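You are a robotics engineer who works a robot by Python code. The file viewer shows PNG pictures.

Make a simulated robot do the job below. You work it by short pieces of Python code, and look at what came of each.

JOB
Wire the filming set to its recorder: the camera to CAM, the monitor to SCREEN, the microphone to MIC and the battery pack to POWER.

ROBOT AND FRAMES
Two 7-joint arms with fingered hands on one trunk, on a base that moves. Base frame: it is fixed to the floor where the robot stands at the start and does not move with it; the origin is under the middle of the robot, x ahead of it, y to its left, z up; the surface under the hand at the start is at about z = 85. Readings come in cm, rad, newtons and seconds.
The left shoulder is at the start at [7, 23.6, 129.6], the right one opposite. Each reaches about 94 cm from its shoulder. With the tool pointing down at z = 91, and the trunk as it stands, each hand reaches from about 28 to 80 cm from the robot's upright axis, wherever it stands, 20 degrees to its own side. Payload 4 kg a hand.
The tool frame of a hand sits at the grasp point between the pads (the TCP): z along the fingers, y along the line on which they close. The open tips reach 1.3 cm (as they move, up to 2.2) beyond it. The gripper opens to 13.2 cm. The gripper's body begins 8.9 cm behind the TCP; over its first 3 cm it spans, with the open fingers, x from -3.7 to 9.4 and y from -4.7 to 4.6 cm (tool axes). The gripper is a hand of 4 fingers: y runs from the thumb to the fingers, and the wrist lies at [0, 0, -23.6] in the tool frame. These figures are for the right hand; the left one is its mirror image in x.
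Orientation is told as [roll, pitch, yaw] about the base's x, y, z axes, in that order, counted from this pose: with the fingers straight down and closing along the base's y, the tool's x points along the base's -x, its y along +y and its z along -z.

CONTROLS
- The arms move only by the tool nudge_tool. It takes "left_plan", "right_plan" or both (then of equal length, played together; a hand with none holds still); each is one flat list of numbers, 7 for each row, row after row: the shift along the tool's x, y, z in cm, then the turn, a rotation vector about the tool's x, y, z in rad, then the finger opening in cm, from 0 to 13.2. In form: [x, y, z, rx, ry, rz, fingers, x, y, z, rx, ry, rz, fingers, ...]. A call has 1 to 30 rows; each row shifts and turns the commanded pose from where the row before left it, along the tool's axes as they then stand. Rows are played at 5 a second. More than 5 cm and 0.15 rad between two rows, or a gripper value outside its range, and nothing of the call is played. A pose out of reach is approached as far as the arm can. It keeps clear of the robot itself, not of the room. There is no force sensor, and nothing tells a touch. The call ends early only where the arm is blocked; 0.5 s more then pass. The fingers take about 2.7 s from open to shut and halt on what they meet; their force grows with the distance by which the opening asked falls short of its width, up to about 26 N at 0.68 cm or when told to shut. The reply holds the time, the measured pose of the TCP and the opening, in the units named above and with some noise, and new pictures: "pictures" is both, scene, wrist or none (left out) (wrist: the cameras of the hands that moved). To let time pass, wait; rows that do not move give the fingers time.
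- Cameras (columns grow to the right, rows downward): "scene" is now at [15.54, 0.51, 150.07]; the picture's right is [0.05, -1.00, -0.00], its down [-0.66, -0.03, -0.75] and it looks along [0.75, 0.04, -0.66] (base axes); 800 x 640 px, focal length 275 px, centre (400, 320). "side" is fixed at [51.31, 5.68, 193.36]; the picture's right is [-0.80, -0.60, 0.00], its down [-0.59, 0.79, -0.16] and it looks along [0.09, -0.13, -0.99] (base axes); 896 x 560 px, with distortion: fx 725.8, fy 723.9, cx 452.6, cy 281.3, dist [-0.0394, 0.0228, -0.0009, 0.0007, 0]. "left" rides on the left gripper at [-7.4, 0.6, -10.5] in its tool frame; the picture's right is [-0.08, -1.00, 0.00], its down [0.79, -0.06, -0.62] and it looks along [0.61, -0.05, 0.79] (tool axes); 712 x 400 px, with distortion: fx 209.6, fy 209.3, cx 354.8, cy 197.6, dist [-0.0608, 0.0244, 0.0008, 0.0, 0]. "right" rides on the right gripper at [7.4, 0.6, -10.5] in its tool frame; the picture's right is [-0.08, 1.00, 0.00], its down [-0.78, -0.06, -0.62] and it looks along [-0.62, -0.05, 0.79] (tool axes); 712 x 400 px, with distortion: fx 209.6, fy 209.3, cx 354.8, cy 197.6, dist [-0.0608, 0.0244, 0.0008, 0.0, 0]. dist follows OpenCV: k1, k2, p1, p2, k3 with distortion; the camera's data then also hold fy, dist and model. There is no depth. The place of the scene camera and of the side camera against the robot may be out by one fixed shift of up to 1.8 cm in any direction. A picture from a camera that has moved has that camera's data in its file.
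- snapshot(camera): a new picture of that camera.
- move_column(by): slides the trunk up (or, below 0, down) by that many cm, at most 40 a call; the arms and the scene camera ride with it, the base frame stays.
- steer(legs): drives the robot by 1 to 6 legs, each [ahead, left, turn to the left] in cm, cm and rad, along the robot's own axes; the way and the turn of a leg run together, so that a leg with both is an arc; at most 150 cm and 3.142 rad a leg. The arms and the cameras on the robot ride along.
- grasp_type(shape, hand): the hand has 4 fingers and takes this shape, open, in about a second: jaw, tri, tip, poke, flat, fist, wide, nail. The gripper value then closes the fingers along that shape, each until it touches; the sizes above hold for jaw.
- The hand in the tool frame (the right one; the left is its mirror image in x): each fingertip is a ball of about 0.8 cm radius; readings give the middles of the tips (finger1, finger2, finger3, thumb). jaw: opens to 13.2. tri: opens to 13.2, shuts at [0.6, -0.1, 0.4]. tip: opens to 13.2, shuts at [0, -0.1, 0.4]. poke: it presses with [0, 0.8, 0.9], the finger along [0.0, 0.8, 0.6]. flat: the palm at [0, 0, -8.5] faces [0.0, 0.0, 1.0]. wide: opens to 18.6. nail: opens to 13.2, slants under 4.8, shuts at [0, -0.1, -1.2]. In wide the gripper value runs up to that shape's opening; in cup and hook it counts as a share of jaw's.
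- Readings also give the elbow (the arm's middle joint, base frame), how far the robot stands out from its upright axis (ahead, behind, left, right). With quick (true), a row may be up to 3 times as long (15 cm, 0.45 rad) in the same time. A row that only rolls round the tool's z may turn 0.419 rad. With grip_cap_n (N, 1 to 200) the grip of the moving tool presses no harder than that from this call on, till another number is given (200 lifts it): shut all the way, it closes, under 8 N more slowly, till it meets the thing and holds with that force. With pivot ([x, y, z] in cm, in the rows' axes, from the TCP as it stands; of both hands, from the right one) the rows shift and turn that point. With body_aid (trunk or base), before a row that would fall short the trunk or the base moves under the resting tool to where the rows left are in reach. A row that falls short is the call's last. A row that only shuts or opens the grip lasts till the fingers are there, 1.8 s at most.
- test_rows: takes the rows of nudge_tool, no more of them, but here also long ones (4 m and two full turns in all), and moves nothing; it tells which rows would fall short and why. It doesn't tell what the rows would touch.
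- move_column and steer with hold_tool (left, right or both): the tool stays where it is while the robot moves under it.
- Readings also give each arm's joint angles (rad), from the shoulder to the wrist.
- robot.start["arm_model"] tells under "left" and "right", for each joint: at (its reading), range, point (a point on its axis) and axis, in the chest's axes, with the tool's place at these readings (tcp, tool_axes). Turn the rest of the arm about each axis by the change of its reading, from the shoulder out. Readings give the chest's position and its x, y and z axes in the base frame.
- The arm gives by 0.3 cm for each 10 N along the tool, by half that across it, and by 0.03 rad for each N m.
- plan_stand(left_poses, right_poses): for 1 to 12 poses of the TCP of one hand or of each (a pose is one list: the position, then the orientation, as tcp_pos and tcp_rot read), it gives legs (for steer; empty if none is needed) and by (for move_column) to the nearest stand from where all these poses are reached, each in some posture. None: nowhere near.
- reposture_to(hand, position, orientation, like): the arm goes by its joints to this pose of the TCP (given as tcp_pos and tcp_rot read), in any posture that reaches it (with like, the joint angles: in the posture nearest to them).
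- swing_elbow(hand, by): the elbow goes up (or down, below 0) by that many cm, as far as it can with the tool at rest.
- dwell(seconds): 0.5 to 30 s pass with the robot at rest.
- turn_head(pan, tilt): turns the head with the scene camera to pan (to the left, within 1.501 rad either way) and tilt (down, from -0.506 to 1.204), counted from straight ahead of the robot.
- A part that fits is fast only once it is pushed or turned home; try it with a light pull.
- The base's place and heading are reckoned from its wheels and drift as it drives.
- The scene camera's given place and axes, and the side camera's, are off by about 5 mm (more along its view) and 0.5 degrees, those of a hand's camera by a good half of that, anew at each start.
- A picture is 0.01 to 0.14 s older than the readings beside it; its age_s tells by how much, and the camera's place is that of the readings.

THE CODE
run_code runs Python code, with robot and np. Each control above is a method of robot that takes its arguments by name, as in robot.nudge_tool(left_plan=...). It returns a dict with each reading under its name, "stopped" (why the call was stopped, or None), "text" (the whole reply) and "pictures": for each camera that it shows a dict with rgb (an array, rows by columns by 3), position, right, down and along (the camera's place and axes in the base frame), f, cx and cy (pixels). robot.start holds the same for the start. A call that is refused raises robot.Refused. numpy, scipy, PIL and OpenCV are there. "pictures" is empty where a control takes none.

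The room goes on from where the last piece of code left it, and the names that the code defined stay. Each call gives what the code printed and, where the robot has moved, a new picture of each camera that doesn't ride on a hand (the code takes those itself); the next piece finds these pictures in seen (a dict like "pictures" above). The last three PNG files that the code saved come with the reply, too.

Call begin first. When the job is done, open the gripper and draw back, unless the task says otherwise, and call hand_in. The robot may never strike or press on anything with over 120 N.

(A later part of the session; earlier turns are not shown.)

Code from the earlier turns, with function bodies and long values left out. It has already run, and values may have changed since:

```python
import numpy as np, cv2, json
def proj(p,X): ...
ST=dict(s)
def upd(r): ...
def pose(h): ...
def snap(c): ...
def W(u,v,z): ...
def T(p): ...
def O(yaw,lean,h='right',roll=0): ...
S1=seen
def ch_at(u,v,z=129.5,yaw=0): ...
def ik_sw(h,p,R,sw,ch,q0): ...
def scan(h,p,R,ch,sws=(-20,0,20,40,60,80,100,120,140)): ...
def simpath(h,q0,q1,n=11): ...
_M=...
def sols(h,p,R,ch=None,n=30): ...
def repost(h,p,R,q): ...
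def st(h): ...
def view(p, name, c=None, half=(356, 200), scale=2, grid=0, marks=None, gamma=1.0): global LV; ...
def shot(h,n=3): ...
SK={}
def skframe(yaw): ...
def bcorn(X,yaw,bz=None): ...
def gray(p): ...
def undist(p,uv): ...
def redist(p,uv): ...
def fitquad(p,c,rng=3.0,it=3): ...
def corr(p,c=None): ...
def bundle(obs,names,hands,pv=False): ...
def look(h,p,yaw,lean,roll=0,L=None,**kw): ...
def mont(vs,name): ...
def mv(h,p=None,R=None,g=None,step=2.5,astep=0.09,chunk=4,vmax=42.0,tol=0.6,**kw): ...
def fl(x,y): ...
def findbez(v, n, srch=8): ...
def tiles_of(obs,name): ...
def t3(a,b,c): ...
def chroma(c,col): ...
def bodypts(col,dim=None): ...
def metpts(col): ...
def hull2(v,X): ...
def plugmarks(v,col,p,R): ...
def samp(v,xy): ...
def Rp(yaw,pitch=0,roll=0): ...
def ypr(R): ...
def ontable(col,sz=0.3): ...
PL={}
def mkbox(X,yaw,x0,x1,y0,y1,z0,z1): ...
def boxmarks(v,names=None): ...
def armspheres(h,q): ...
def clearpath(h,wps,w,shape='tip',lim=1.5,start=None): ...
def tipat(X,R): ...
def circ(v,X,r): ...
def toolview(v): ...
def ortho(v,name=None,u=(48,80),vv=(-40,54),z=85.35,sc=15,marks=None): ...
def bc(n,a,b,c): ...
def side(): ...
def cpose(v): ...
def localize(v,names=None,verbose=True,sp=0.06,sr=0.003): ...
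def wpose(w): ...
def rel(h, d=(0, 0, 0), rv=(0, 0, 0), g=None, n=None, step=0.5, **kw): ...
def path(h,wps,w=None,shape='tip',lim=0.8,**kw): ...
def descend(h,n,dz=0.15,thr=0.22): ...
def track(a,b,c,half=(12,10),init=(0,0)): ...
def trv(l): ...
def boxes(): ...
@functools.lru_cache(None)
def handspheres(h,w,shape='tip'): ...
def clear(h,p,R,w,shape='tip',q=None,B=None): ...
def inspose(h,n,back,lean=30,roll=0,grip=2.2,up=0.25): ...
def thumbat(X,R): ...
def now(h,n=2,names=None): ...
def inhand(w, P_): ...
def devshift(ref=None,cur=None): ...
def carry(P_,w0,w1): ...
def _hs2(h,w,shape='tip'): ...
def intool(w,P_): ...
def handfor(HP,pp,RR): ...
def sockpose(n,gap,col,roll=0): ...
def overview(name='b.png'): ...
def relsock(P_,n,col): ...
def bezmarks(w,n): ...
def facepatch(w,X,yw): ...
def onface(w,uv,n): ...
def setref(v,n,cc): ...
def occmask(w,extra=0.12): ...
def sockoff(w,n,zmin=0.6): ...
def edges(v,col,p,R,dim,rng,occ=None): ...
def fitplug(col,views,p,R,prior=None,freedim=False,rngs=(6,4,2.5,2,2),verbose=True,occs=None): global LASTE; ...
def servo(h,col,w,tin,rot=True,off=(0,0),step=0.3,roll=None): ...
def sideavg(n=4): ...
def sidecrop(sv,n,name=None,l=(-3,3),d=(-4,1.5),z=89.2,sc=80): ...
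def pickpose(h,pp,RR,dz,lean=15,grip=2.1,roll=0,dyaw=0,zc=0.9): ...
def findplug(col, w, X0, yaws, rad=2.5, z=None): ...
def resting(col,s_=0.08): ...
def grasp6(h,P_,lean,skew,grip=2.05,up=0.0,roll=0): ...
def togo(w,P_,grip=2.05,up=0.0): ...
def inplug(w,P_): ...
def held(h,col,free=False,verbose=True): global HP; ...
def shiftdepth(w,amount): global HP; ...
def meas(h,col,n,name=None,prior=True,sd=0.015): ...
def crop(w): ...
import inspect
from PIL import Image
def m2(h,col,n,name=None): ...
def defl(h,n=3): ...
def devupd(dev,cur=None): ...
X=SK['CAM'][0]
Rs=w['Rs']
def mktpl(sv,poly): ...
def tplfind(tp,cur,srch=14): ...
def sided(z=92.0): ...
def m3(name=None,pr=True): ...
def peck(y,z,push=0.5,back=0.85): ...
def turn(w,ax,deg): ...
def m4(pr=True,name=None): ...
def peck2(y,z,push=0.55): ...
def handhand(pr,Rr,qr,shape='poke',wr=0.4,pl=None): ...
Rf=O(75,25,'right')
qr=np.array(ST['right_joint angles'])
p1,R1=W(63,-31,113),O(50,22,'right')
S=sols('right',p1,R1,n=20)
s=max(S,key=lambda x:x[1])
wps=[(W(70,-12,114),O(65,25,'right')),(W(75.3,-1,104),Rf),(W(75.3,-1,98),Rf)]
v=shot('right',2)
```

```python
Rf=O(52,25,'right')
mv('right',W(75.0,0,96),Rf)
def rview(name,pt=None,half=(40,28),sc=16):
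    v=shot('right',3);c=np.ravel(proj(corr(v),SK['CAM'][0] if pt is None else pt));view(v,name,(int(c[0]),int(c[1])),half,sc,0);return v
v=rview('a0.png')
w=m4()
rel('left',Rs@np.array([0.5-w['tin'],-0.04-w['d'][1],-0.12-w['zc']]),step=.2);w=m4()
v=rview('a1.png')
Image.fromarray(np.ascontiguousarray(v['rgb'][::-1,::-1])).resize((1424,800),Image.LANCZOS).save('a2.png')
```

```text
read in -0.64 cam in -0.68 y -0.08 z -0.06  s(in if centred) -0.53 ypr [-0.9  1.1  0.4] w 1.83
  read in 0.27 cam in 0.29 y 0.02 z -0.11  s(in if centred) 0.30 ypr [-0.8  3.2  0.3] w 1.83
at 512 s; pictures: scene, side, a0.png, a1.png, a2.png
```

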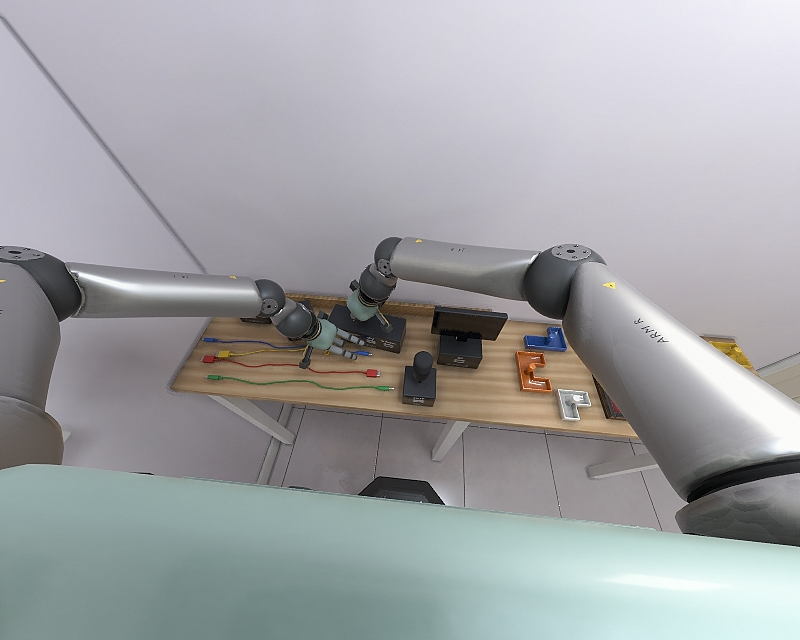

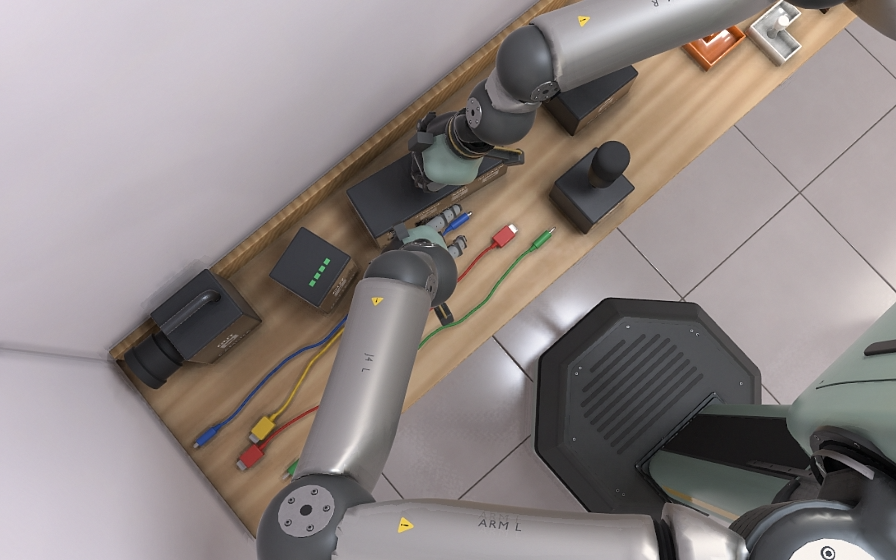

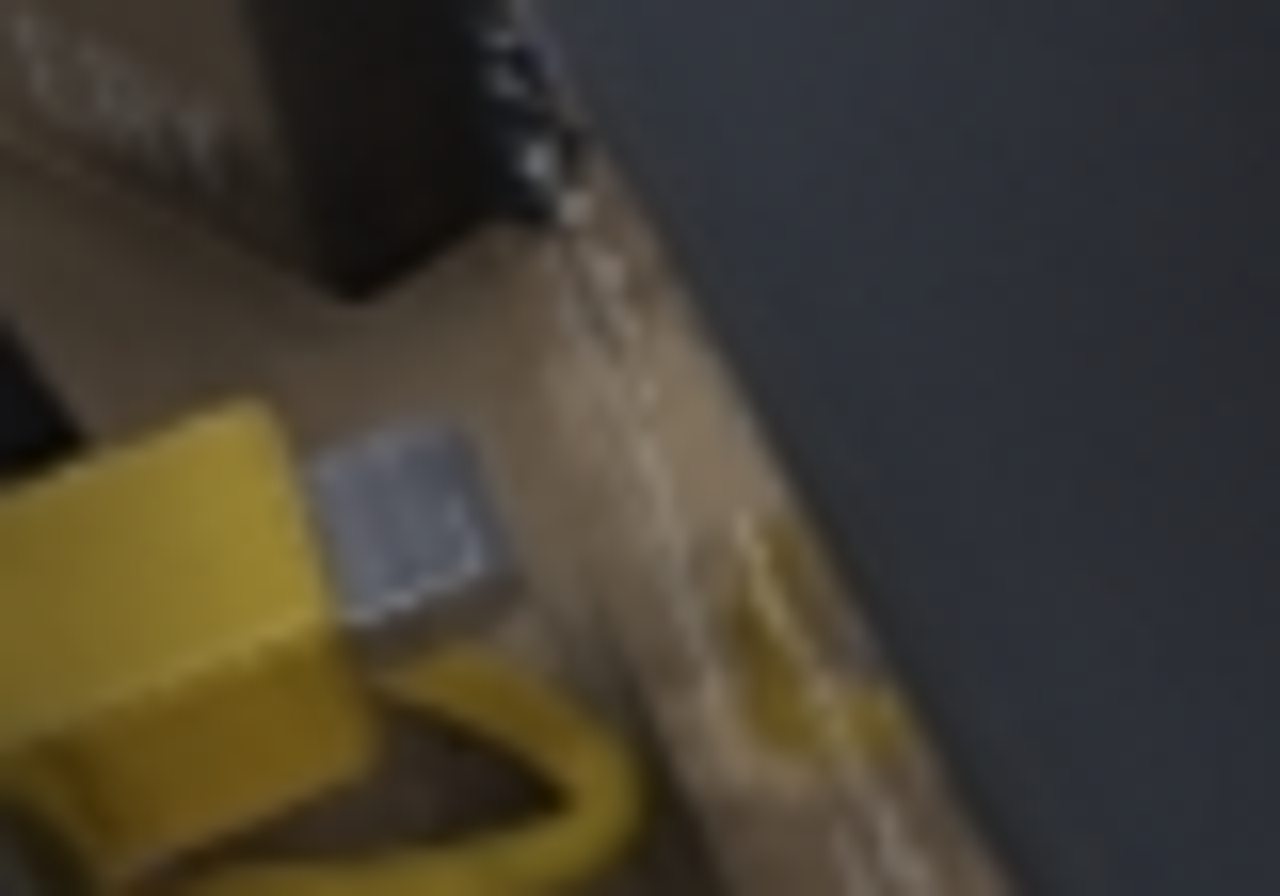

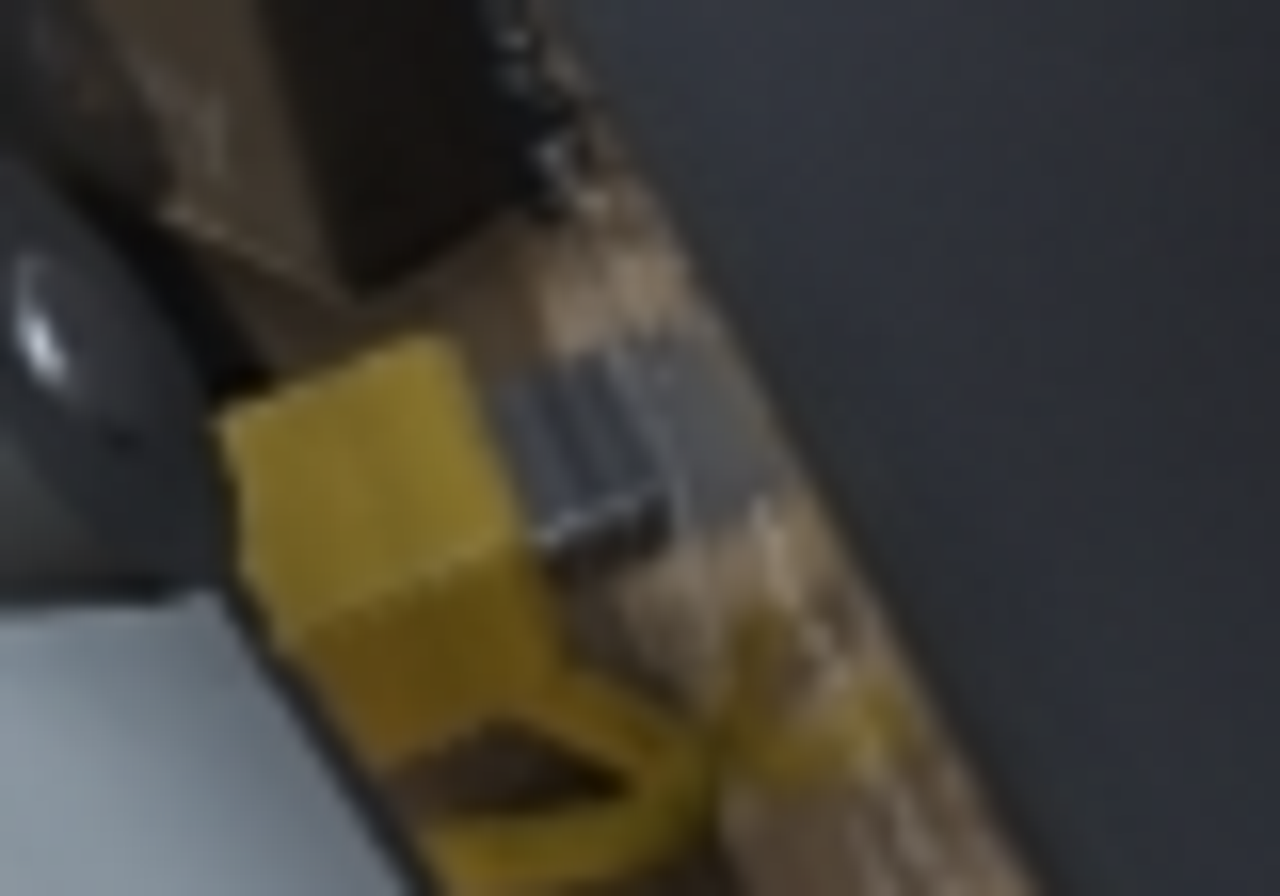

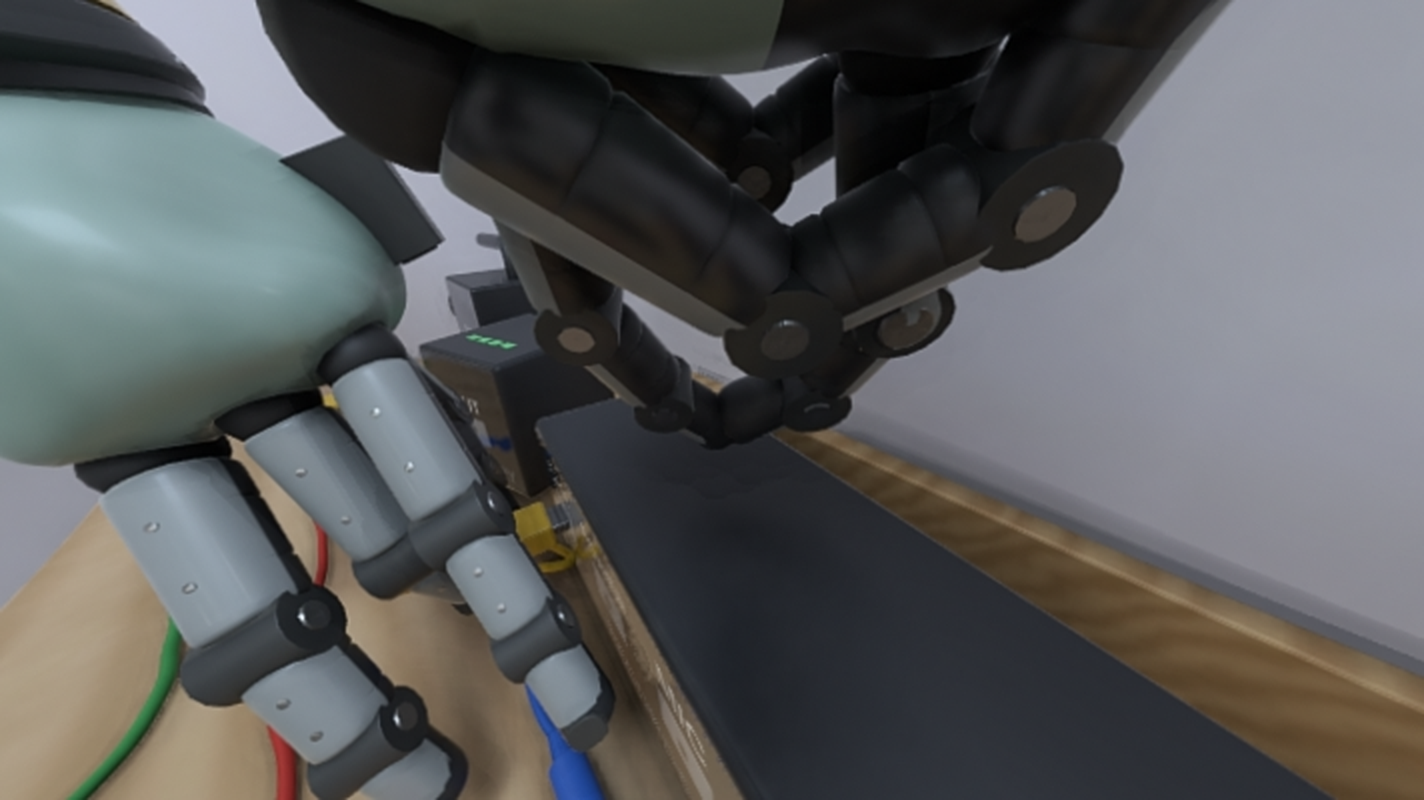

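```python
rel('right',(0,0,-1.5))
for i in range(6):
    rel('right',(0,0,-0.3));upd(robot.dwell(seconds=.5));print(T(pose('right')[0]).round(2),np.array(ST['right_fingertips'])[[1,3]].ravel())
w=m4()
```

```text
[75.03 -0.07 94.19] [-0.04 -0.27  0.7   0.   -1.06 -0.02]
[74.97  0.13 94.02] [-0.05 -0.23  0.55  0.   -1.06 -0.02]
[74.94  0.15 93.98] [-0.05 -0.23  0.55  0.   -1.06 -0.02]
[74.9   0.17 94.1 ] [-0.02 -0.37  0.58  0.04 -1.2   0.06]
[74.94  0.18 93.93] [-0.07 -0.42  0.47  0.04 -1.2   0.06]
[74.76  0.24 93.93] [ 0.04 -0.44  0.49 -0.02 -1.24  0.03]
  read in 0.32 cam in 0.40 y 0.02 z -0.15  s(in if centred) 0.32 ypr [0.3 0.8 0.5] w 1.8
at 520 s; pictures: scene, side
```

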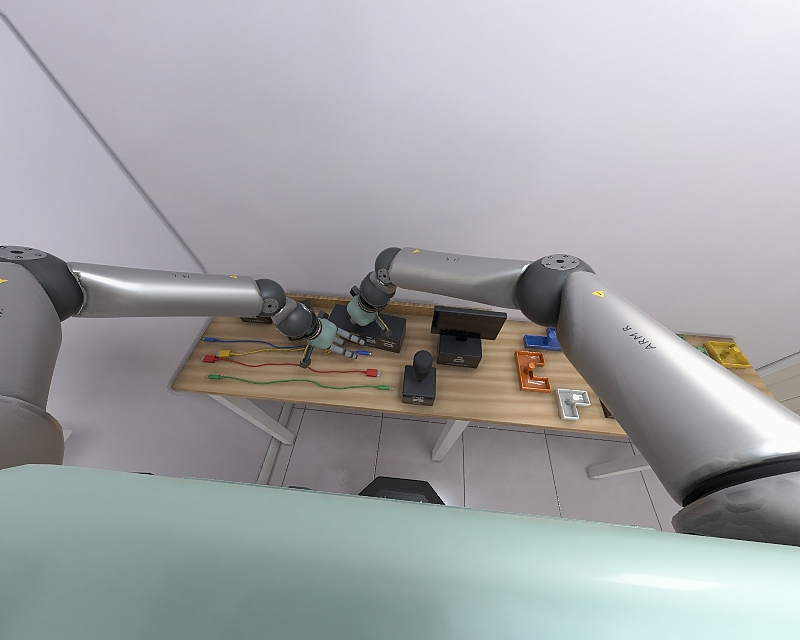

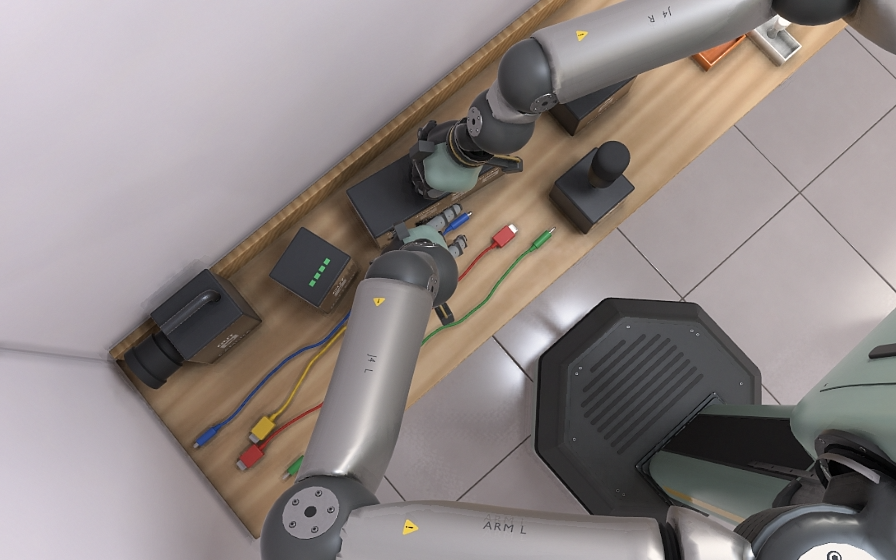

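```python
def rcrop(pt=None,half=(30,20),sc=10):
    v=shot('right',2);c=np.ravel(proj(corr(v),SK['CAM'][0] if pt is None else pt)).astype(int)
    a=v['rgb'][c[1]-half[1]:c[1]+half[1],c[0]-half[0]:c[0]+half[0]][::-1,::-1]
    return cv2.resize(np.ascontiguousarray(a),None,fx=sc,fy=sc,interpolation=cv2.INTER_CUBIC)
def mont(ims,name,nc=2):
    ims=list(ims)
    while len(ims)%nc: ims.append(ims[0]*0)
    Image.fromarray(np.vstack([np.hstack(ims[i:i+nc]) for i in range(0,len(ims),nc)])).save(name)
ims=[rcrop()]
for i in range(5):
    rel('left',Rs[:,0]*0.2,grip_cap_n=26);w=m4();ims.append(rcrop());devshift()
    if w['tin']>0.8: break
mont(ims,'a0.png')
```

```text
read in 0.35 cam in 0.42 y 0.02 z -0.17  s(in if centred) 0.32 ypr [-0.1  1.2  0.5] w 1.86
{'recL': [-0.15, -0.4], 'recR': None, 'bat': [-0.0, -0.0], 'batF': [-0.0, -0.0], 'cam': [0.0, 0.0], 'mon': [-0.18, 1.37], 'monL': [0.48, 5.98], 'mic': [-0.02, -0.0], 'micF': [0.01, 0.01]}
  read in 0.50 cam in 0.47 y -0.01 z -0.19  s(in if centred) 0.39 ypr [-0.3  2.   0.6] w 1.83
{'recL': [-0.14, -0.4], 'recR': None, 'bat': [-0.0, -0.0], 'batF': [-0.01, 0.0], 'cam': [0.0, -0.0], 'mon': [-0.21, 1.46], 'monL': [0.17, 6.88], 'mic': [-0.01, -0.0], 'micF': [0.01, 0.01]}
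  read in 0.49 cam in 0.55 y -0.02 z -0.19  s(in if centred) 0.42 ypr [-0.3  3.5  0.1] w 1.83
{'recL': [-0.14, -0.4], 'recR': None, 'bat': [0.0, -0.0], 'batF': [-0.0, -0.0], 'cam': [0.0, -0.0], 'mon': [-0.24, 1.53], 'monL': [0.49, 6.05], 'mic': [-0.01, -0.0], 'micF': [0.01, 0.01]}
  read in 0.57 cam in 0.54 y -0.02 z -0.19  s(in if centred) 0.45 ypr [-0.9  2.3  0.6] w 1.85
{'recL': [-0.15, -0.4], 'recR': None, 'bat': [-0.0, -0.0], 'batF': [-0.0, -0.0], 'cam': [0.0, -0.0], 'mon': [-0.28, 1.58], 'monL': [0.0, 4.49], 'mic': [-0.02, 0.0], 'micF': [0.01, 0.01]}
  read in 0.73 cam in 0.88 y -0.04 z -0.29  s(in if centred) 0.53 ypr [-0.8  4.   0.1] w 1.86
{'recL': [-0.15, -0.4], 'recR': None, 'bat': [-0.0, -0.0], 'batF': [0.0, -0.0], 'cam': [0.0, -0.0], 'mon': [-0.33, 1.69], 'monL': [-0.88, 5.89], 'mic': [-0.02, -0.0], 'micF': [0.01, 0.01]}
at 525 s; pictures: scene, side, a0.png
```

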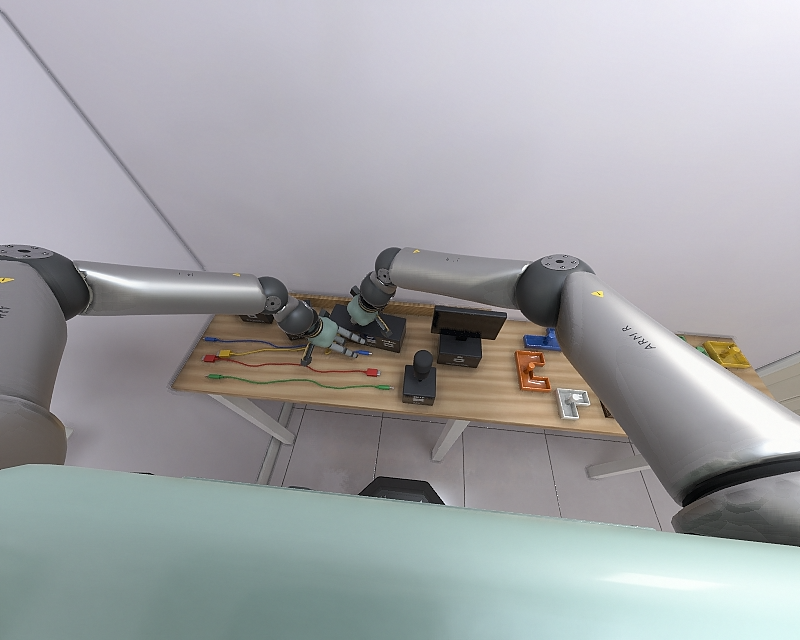

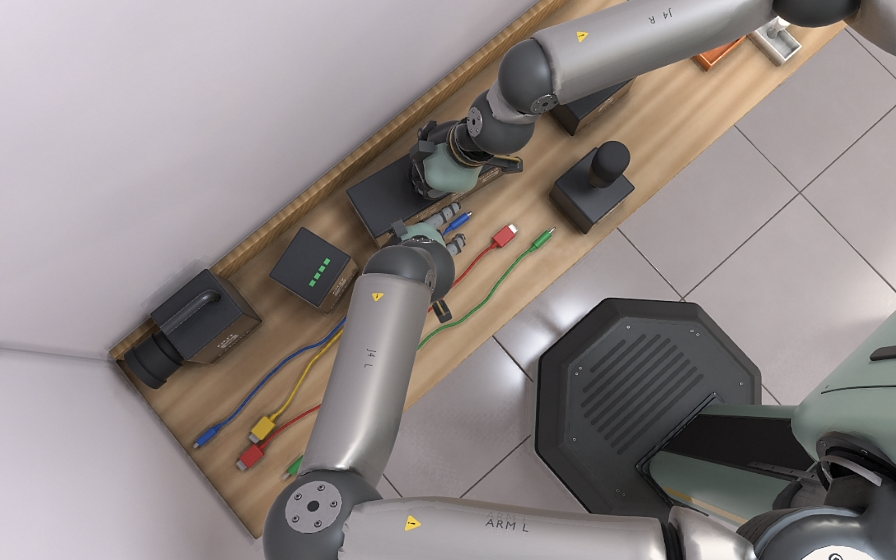

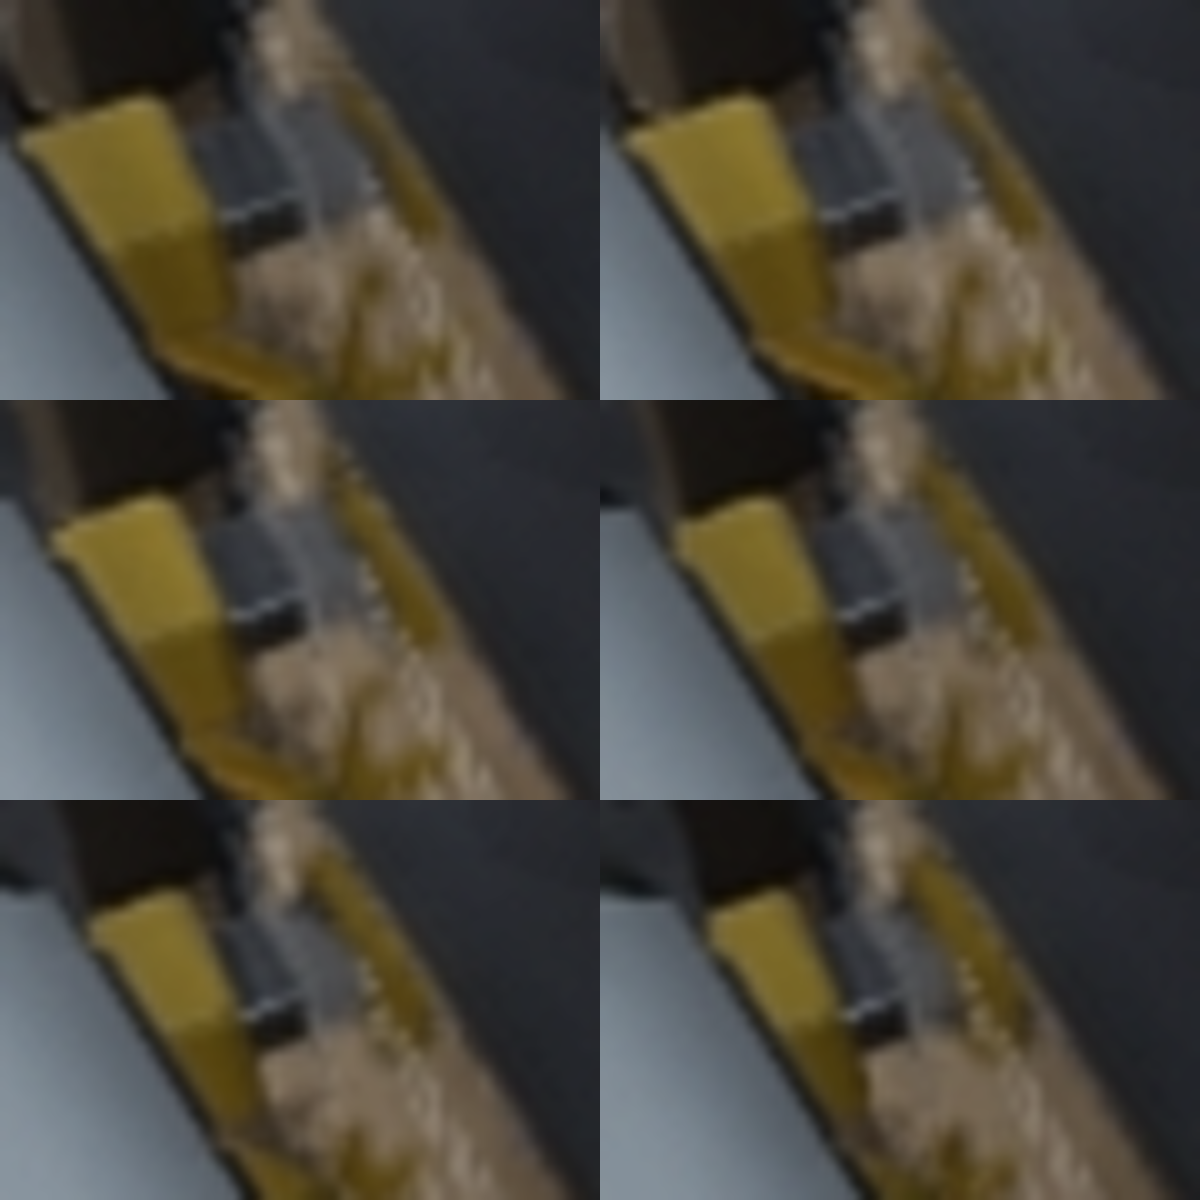

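```python
ims=[rcrop()]
upd(robot.dwell(seconds=4));w=m4();ims.append(rcrop())
for i in range(2):
    rel('left',Rs[:,0]*0.2);w=m4();ims.append(rcrop());print(track(S1['side'],snap('side'),(350,195),(7,7))*.145,np.round((w['tips']-X)@Rs,2)[2],ST['left_fingertips'])
mont(ims,'a0.png')
```

```text
read in 0.74 cam in 0.91 y -0.04 z -0.30  s(in if centred) 0.53 ypr [-0.6  4.2  0.1] w 1.86
  read in 0.73 cam in 0.78 y -0.02 z -0.25  s(in if centred) 0.55 ypr [-0.7  4.2  0.4] w 1.86
[-0.158 -0.422] [-1.17 -9.05  1.08] [[-2.3, 7.79, 0.44], [0.0, 1.54, 0.35], [2.27, 8.94, -0.14], [0.0, -1.61, 0.28]]
  read in 1.17 cam in 1.15 y -0.02 z -0.27  s(in if centred) 0.92 ypr [-0.1  1.2  0.8] w 1.9
[-0.167 -0.45 ] [-0.78 -9.18  1.22] [[-2.3, 7.79, 0.44], [0.01, 1.62, 0.31], [2.27, 8.94, -0.14], [0.0, -1.61, 0.28]]
at 532 s; pictures: scene, side, a0.png
```

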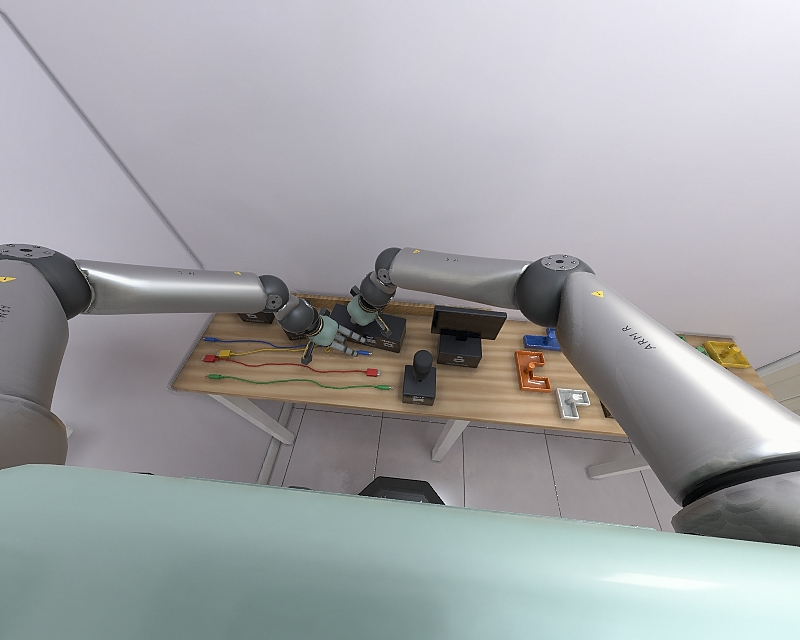

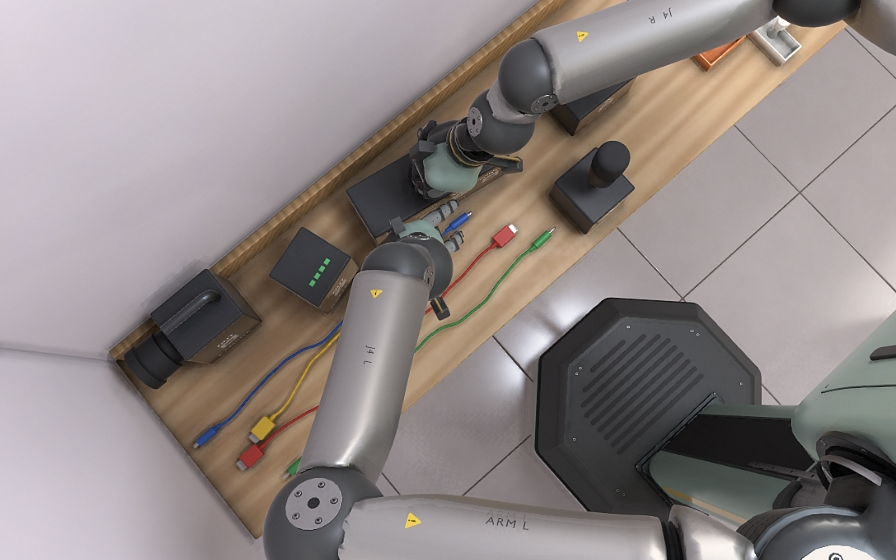

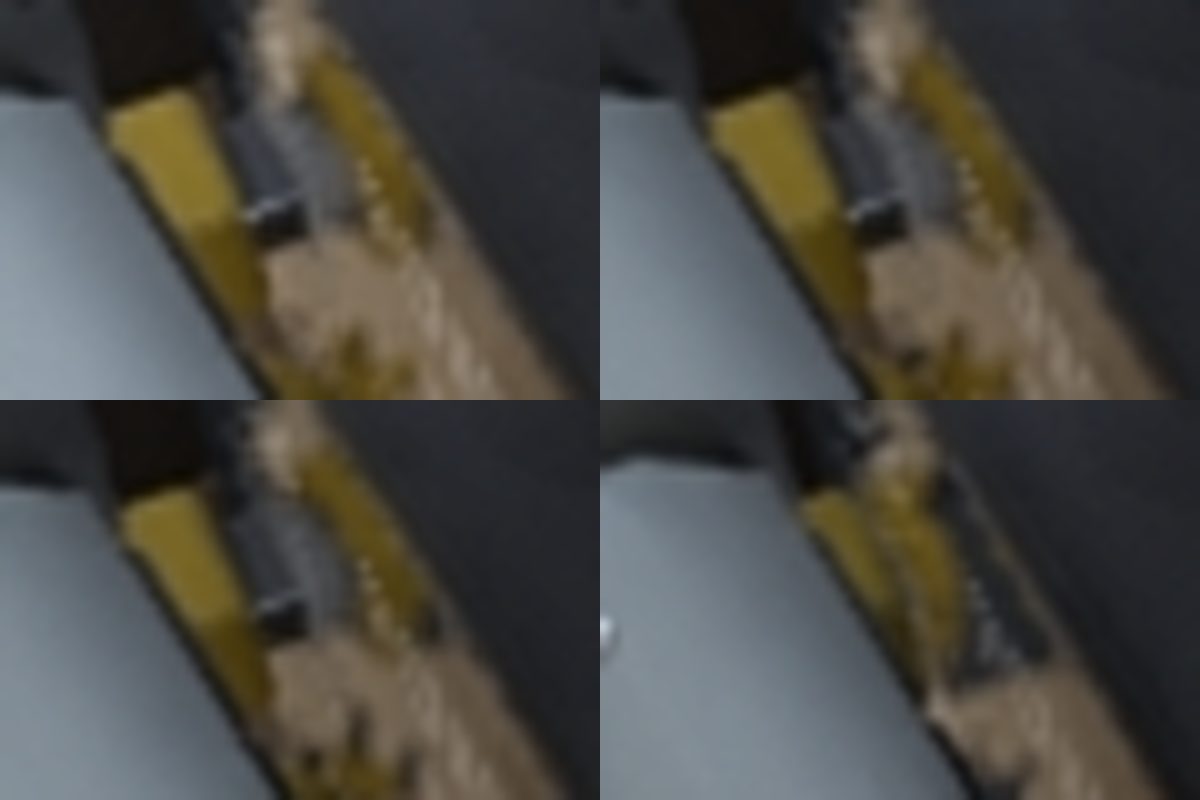

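```python
rel('left',-Rs[:,0]*0.7);w=m4();ims=[rcrop()]
rel('left',(0,0,0),grip_cap_n=3,n=3);w=m4()
for i in range(3):
    rel('left',-Rs[:,0]*0.3);w=m4();ims.append(rcrop());print(np.round((w['tips']-X)@Rs,2)[[1,3]].ravel())
mont(ims,'a0.png')
```

```text
read in 1.08 cam in 0.94 y -0.02 z -0.17  s(in if centred) 0.94 ypr [-0.9  0.3  0.6] w 1.87
  read in 1.05 cam in 0.91 y -0.01 z -0.16  s(in if centred) 0.93 ypr [-0.5  0.4  0.5] w 1.86
  read in 0.90 cam in 1.04 y -0.03 z -0.15  s(in if centred) 0.94 ypr [-0.6  0.2  0.5] w 1.79
[-1.8  -1.65 -0.17 -1.5   1.71 -0.1 ]
  read in 0.63 cam in 0.81 y -0.02 z -0.00  s(in if centred) 0.94 ypr [-0.1 -0.6  0.3] w 1.73
[-2.11 -1.76 -0.2  -1.82  1.61 -0.13]
  read in 0.44 cam in 0.47 y 0.03 z 0.18  s(in if centred) 0.98 ypr [0.8 0.7 0.6] w 1.76
[-2.53 -1.78 -0.09 -2.26  1.79  0.01]
at 537 s; pictures: scene, side, a0.png
```

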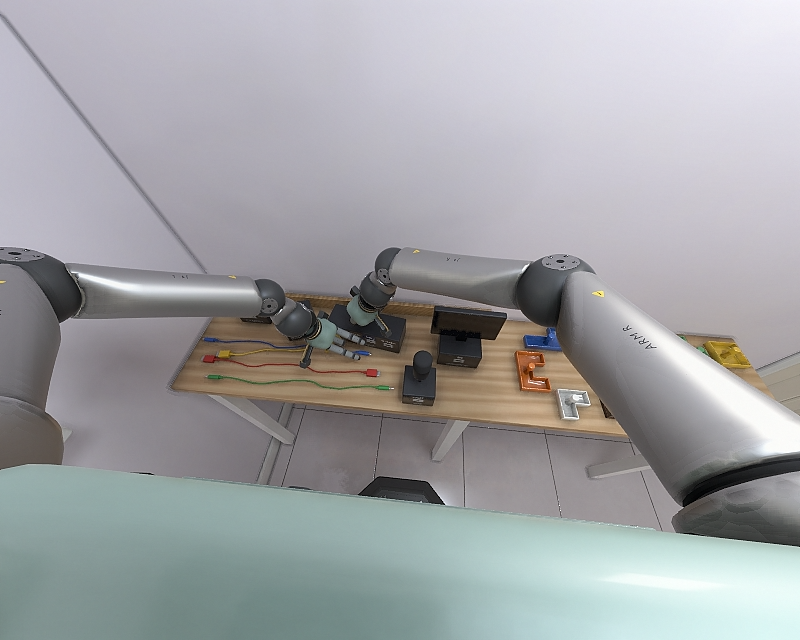

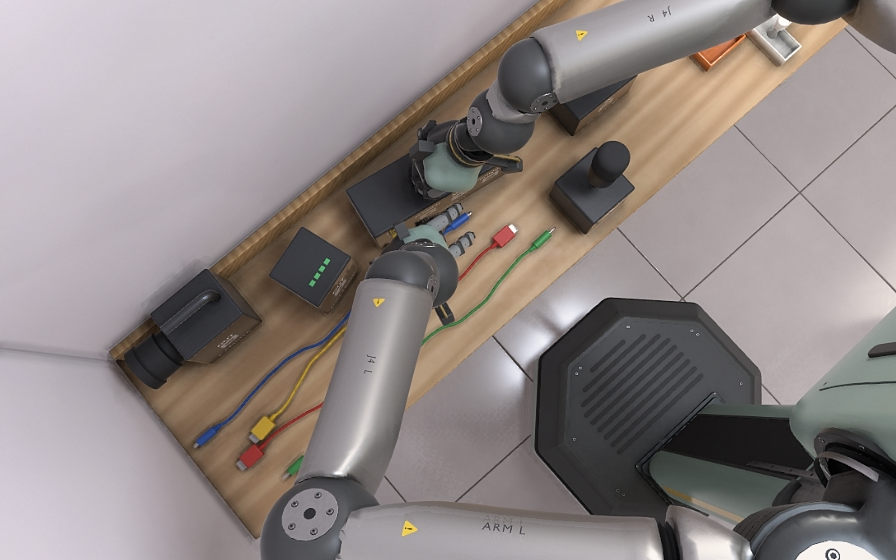

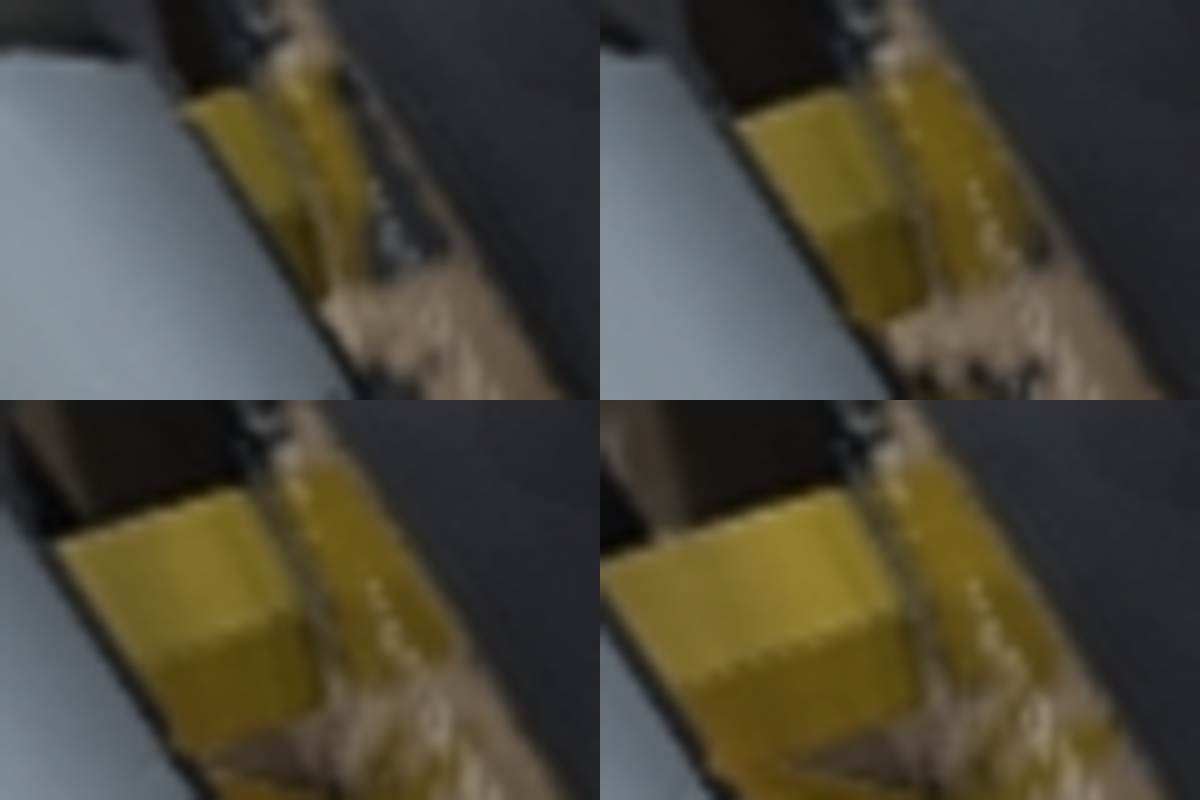

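```python
rel('left',(0,0,0),g=3.4,n=2)
rel('left',-Rs[:,0]*1.0+np.array([0,0,2.0]),step=.7)
rel('left',-Rs[:,0]*2.0+np.array([0,0,5.0]),step=1.5)
rel('right',(0,0,1.5),step=.4);rel('right',(0,0,6),step=1.5)
st('left');st('right')
v=shot('left',2);Image.fromarray(np.ascontiguousarray(v['rgb'][::-1,::-1])).resize((1424,800),Image.LANCZOS).save('a0.png')
v=shot('right',2);Image.fromarray(np.ascontiguousarray(v['rgb'][::-1,::-1])).resize((1424,800),Image.LANCZOS).save('a1.png')
```

```text
left uvz [66.64  7.9  96.11] yaw -16.1 lean 21.3 roll -0.3 w 3.23 elbow [ 44.  34. 138.] q [1.477, 0.981, -2.012, 2.004, -0.785, -0.478, 0.567] chest [ 16.4 -16.7 141.6]
right uvz [ 75.05   0.05 100.35] yaw 52.0 lean 25.3 roll 0.1 w 0.0 elbow [ 57. -37. 135.] q [1.391, -0.012, -1.73, 1.227, -0.934, -0.253, 0.262] chest [ 16.4 -16.7 141.6]
at 545 s; pictures: scene, side, a0.png, a1.png
```

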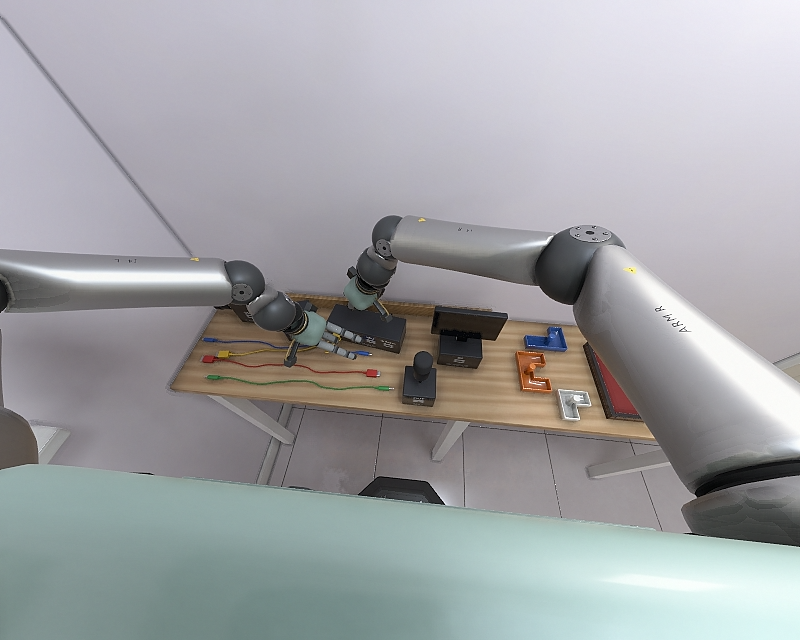

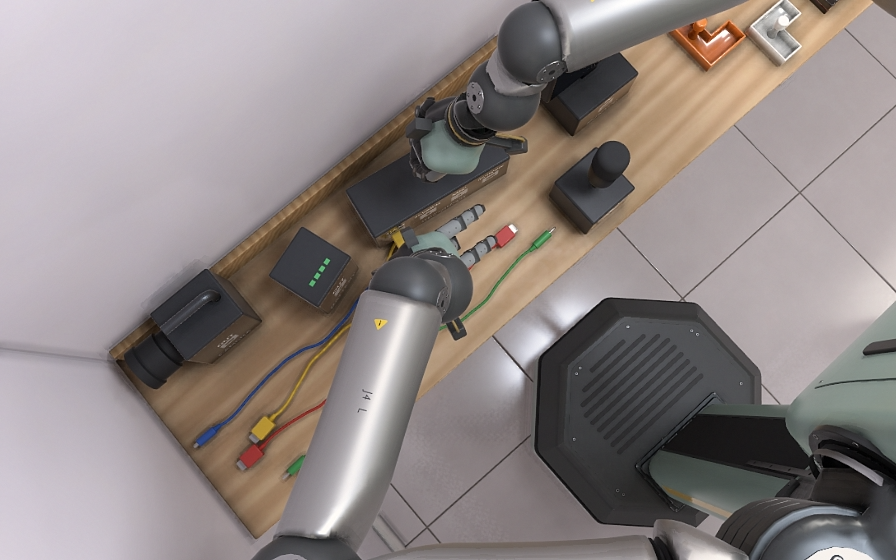

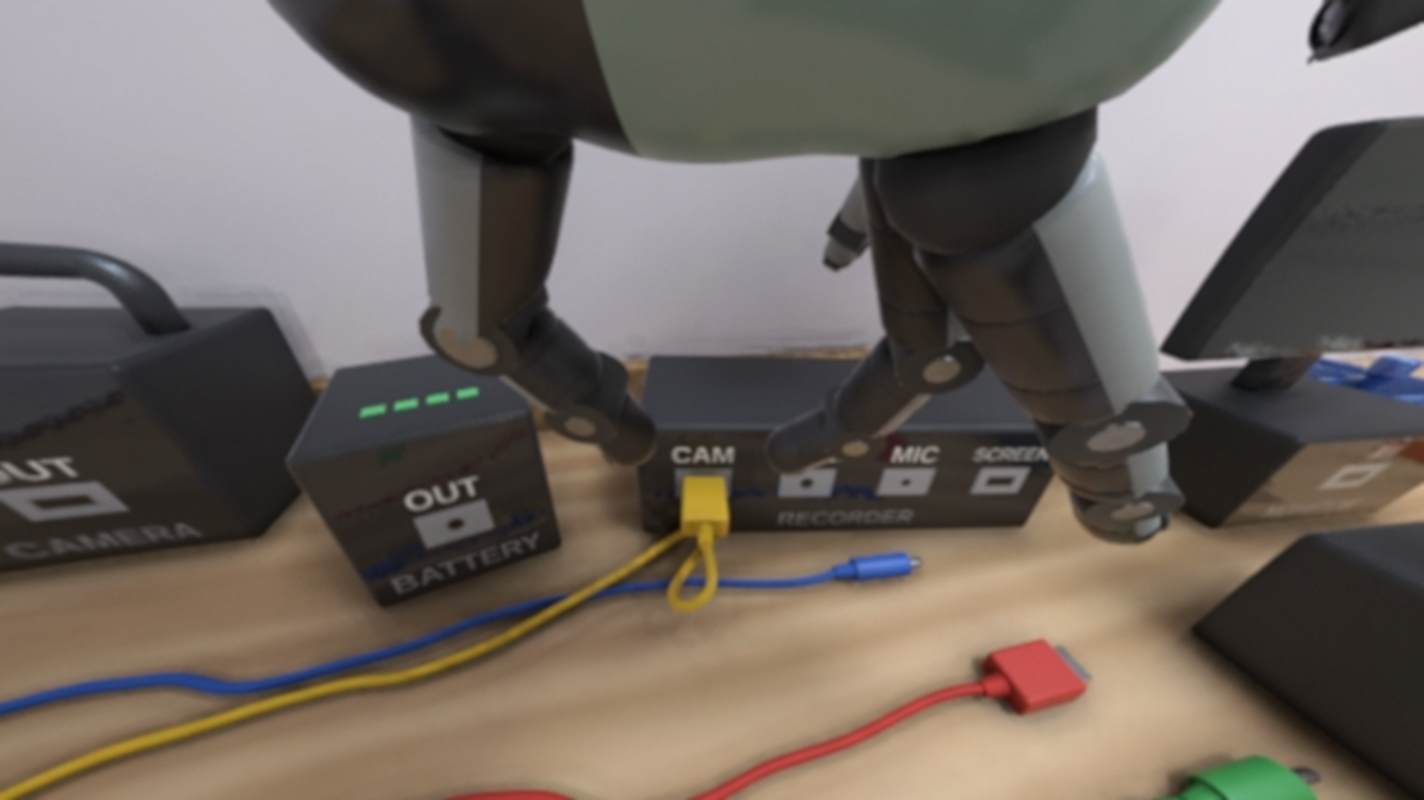

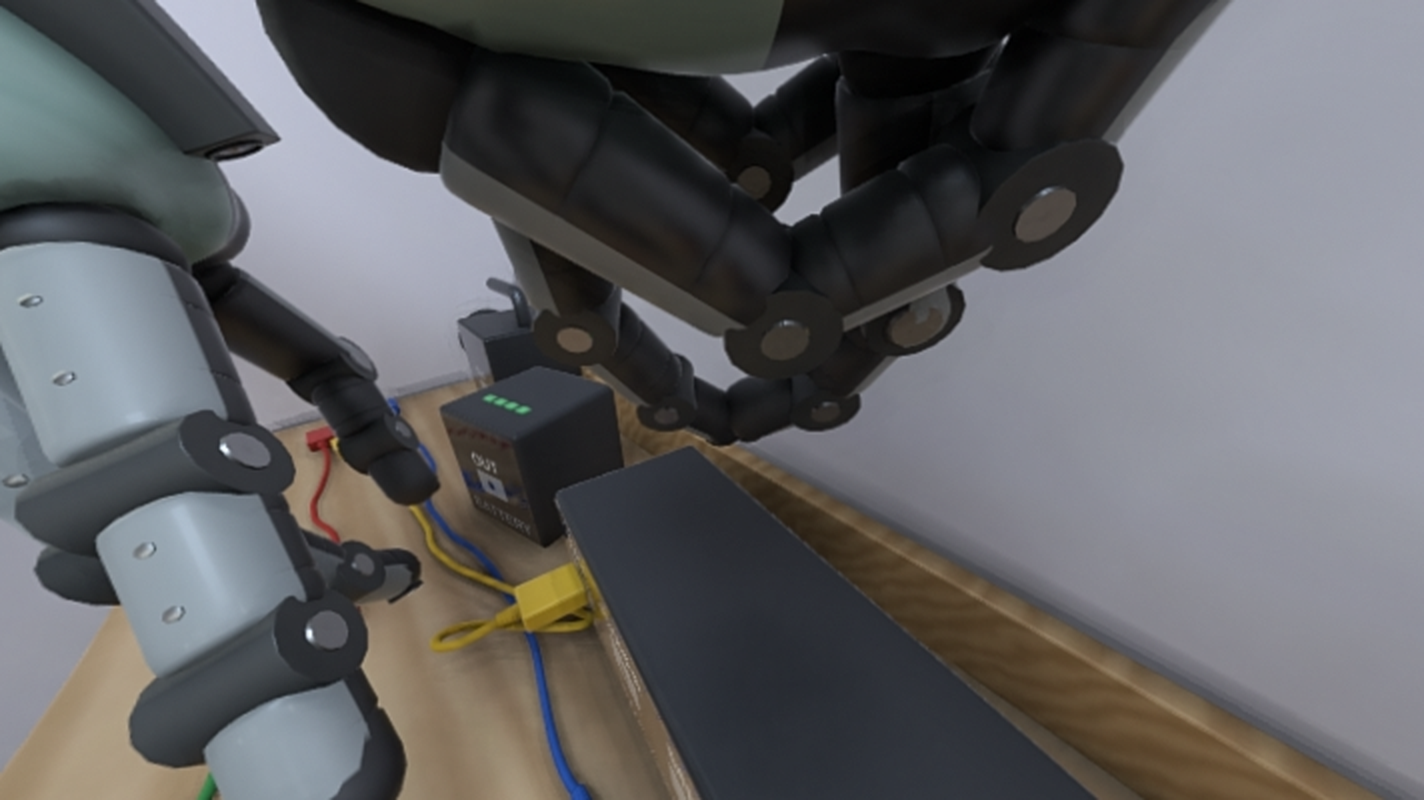

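```python
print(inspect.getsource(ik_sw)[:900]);print({k:(T(v[0]).round(2),ypr(v[1]).round(1)) for k,v in PL.items()})
def insp(h,n,col,lean=18,skew=0,roll=0,gap=-0.85,grip=2.05):
    return grasp6(h,sockpose(n,gap,col),lean,skew,grip,0,roll)
pk=grasp6('left',PL['red'],15,0);pm=insp('left','MON','red');pmic=insp('left','MICD','green',lean=22);pg=grasp6('left',PL['green'],15,0)
for (u,v,z) in [(16.3,-17,141.7),(16.3,-28,141.7),(16.3,-35,141.7),(12,-30,141.7),(16.3,-28,132)]:
    ch=ch_at(u,v,z);print(u,v,z)
    for nm,(p,R) in [('pick',pk),('MON',pm),('pickg',pg),('MICD',pmic)]: print('  %5s'%nm,scan('left',p,R,ch))
```

```text
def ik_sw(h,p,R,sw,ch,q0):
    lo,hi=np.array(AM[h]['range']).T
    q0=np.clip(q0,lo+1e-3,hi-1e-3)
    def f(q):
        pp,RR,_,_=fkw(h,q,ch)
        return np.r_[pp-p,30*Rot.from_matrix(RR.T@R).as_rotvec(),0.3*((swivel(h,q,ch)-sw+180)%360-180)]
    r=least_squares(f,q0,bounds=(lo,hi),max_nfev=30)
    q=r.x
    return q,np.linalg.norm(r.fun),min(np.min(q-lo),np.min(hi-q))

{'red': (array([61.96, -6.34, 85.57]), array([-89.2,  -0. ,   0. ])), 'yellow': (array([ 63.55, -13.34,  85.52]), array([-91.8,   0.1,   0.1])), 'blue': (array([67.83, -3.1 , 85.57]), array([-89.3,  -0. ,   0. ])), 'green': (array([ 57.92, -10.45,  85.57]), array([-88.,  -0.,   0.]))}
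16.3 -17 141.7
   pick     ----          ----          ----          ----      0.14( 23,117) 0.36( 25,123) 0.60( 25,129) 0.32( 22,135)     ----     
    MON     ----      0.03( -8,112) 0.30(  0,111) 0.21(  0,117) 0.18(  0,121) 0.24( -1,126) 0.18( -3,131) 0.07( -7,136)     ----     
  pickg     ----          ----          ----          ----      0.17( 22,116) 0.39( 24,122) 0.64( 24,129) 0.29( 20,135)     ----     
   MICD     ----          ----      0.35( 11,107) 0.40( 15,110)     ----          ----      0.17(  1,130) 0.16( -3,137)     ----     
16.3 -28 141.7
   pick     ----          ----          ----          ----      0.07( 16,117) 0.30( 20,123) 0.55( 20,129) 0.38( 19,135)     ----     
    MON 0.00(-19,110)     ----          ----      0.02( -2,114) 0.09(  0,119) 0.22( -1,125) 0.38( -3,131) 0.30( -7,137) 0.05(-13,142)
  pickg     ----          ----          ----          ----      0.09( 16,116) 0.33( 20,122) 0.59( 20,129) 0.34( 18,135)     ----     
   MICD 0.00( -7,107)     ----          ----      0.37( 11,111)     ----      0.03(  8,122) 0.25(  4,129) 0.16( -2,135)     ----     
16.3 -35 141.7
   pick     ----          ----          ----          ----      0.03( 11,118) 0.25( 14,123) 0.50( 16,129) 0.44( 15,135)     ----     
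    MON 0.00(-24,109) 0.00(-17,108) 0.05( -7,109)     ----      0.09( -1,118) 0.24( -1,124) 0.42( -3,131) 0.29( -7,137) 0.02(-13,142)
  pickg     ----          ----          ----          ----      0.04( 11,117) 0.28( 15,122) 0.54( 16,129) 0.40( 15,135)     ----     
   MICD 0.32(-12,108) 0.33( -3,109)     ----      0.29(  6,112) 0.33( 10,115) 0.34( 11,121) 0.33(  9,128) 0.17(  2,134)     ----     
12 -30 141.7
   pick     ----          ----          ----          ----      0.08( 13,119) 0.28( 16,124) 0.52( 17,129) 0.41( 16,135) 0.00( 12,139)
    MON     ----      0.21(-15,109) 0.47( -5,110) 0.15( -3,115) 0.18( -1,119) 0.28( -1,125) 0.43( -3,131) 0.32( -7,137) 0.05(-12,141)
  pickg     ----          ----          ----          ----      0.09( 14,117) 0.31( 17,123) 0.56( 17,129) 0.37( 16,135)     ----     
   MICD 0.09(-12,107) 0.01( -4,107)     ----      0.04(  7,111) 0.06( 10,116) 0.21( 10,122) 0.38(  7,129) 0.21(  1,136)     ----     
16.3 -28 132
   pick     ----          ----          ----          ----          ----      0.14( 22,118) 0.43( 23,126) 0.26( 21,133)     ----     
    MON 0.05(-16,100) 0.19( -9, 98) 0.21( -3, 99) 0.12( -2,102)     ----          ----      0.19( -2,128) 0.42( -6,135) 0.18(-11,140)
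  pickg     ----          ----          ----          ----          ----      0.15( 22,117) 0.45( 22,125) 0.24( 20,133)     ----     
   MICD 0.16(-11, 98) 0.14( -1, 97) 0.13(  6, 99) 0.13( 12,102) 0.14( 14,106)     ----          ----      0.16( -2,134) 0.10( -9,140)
at 545 s; pictures: none, as the robot has not moved
```

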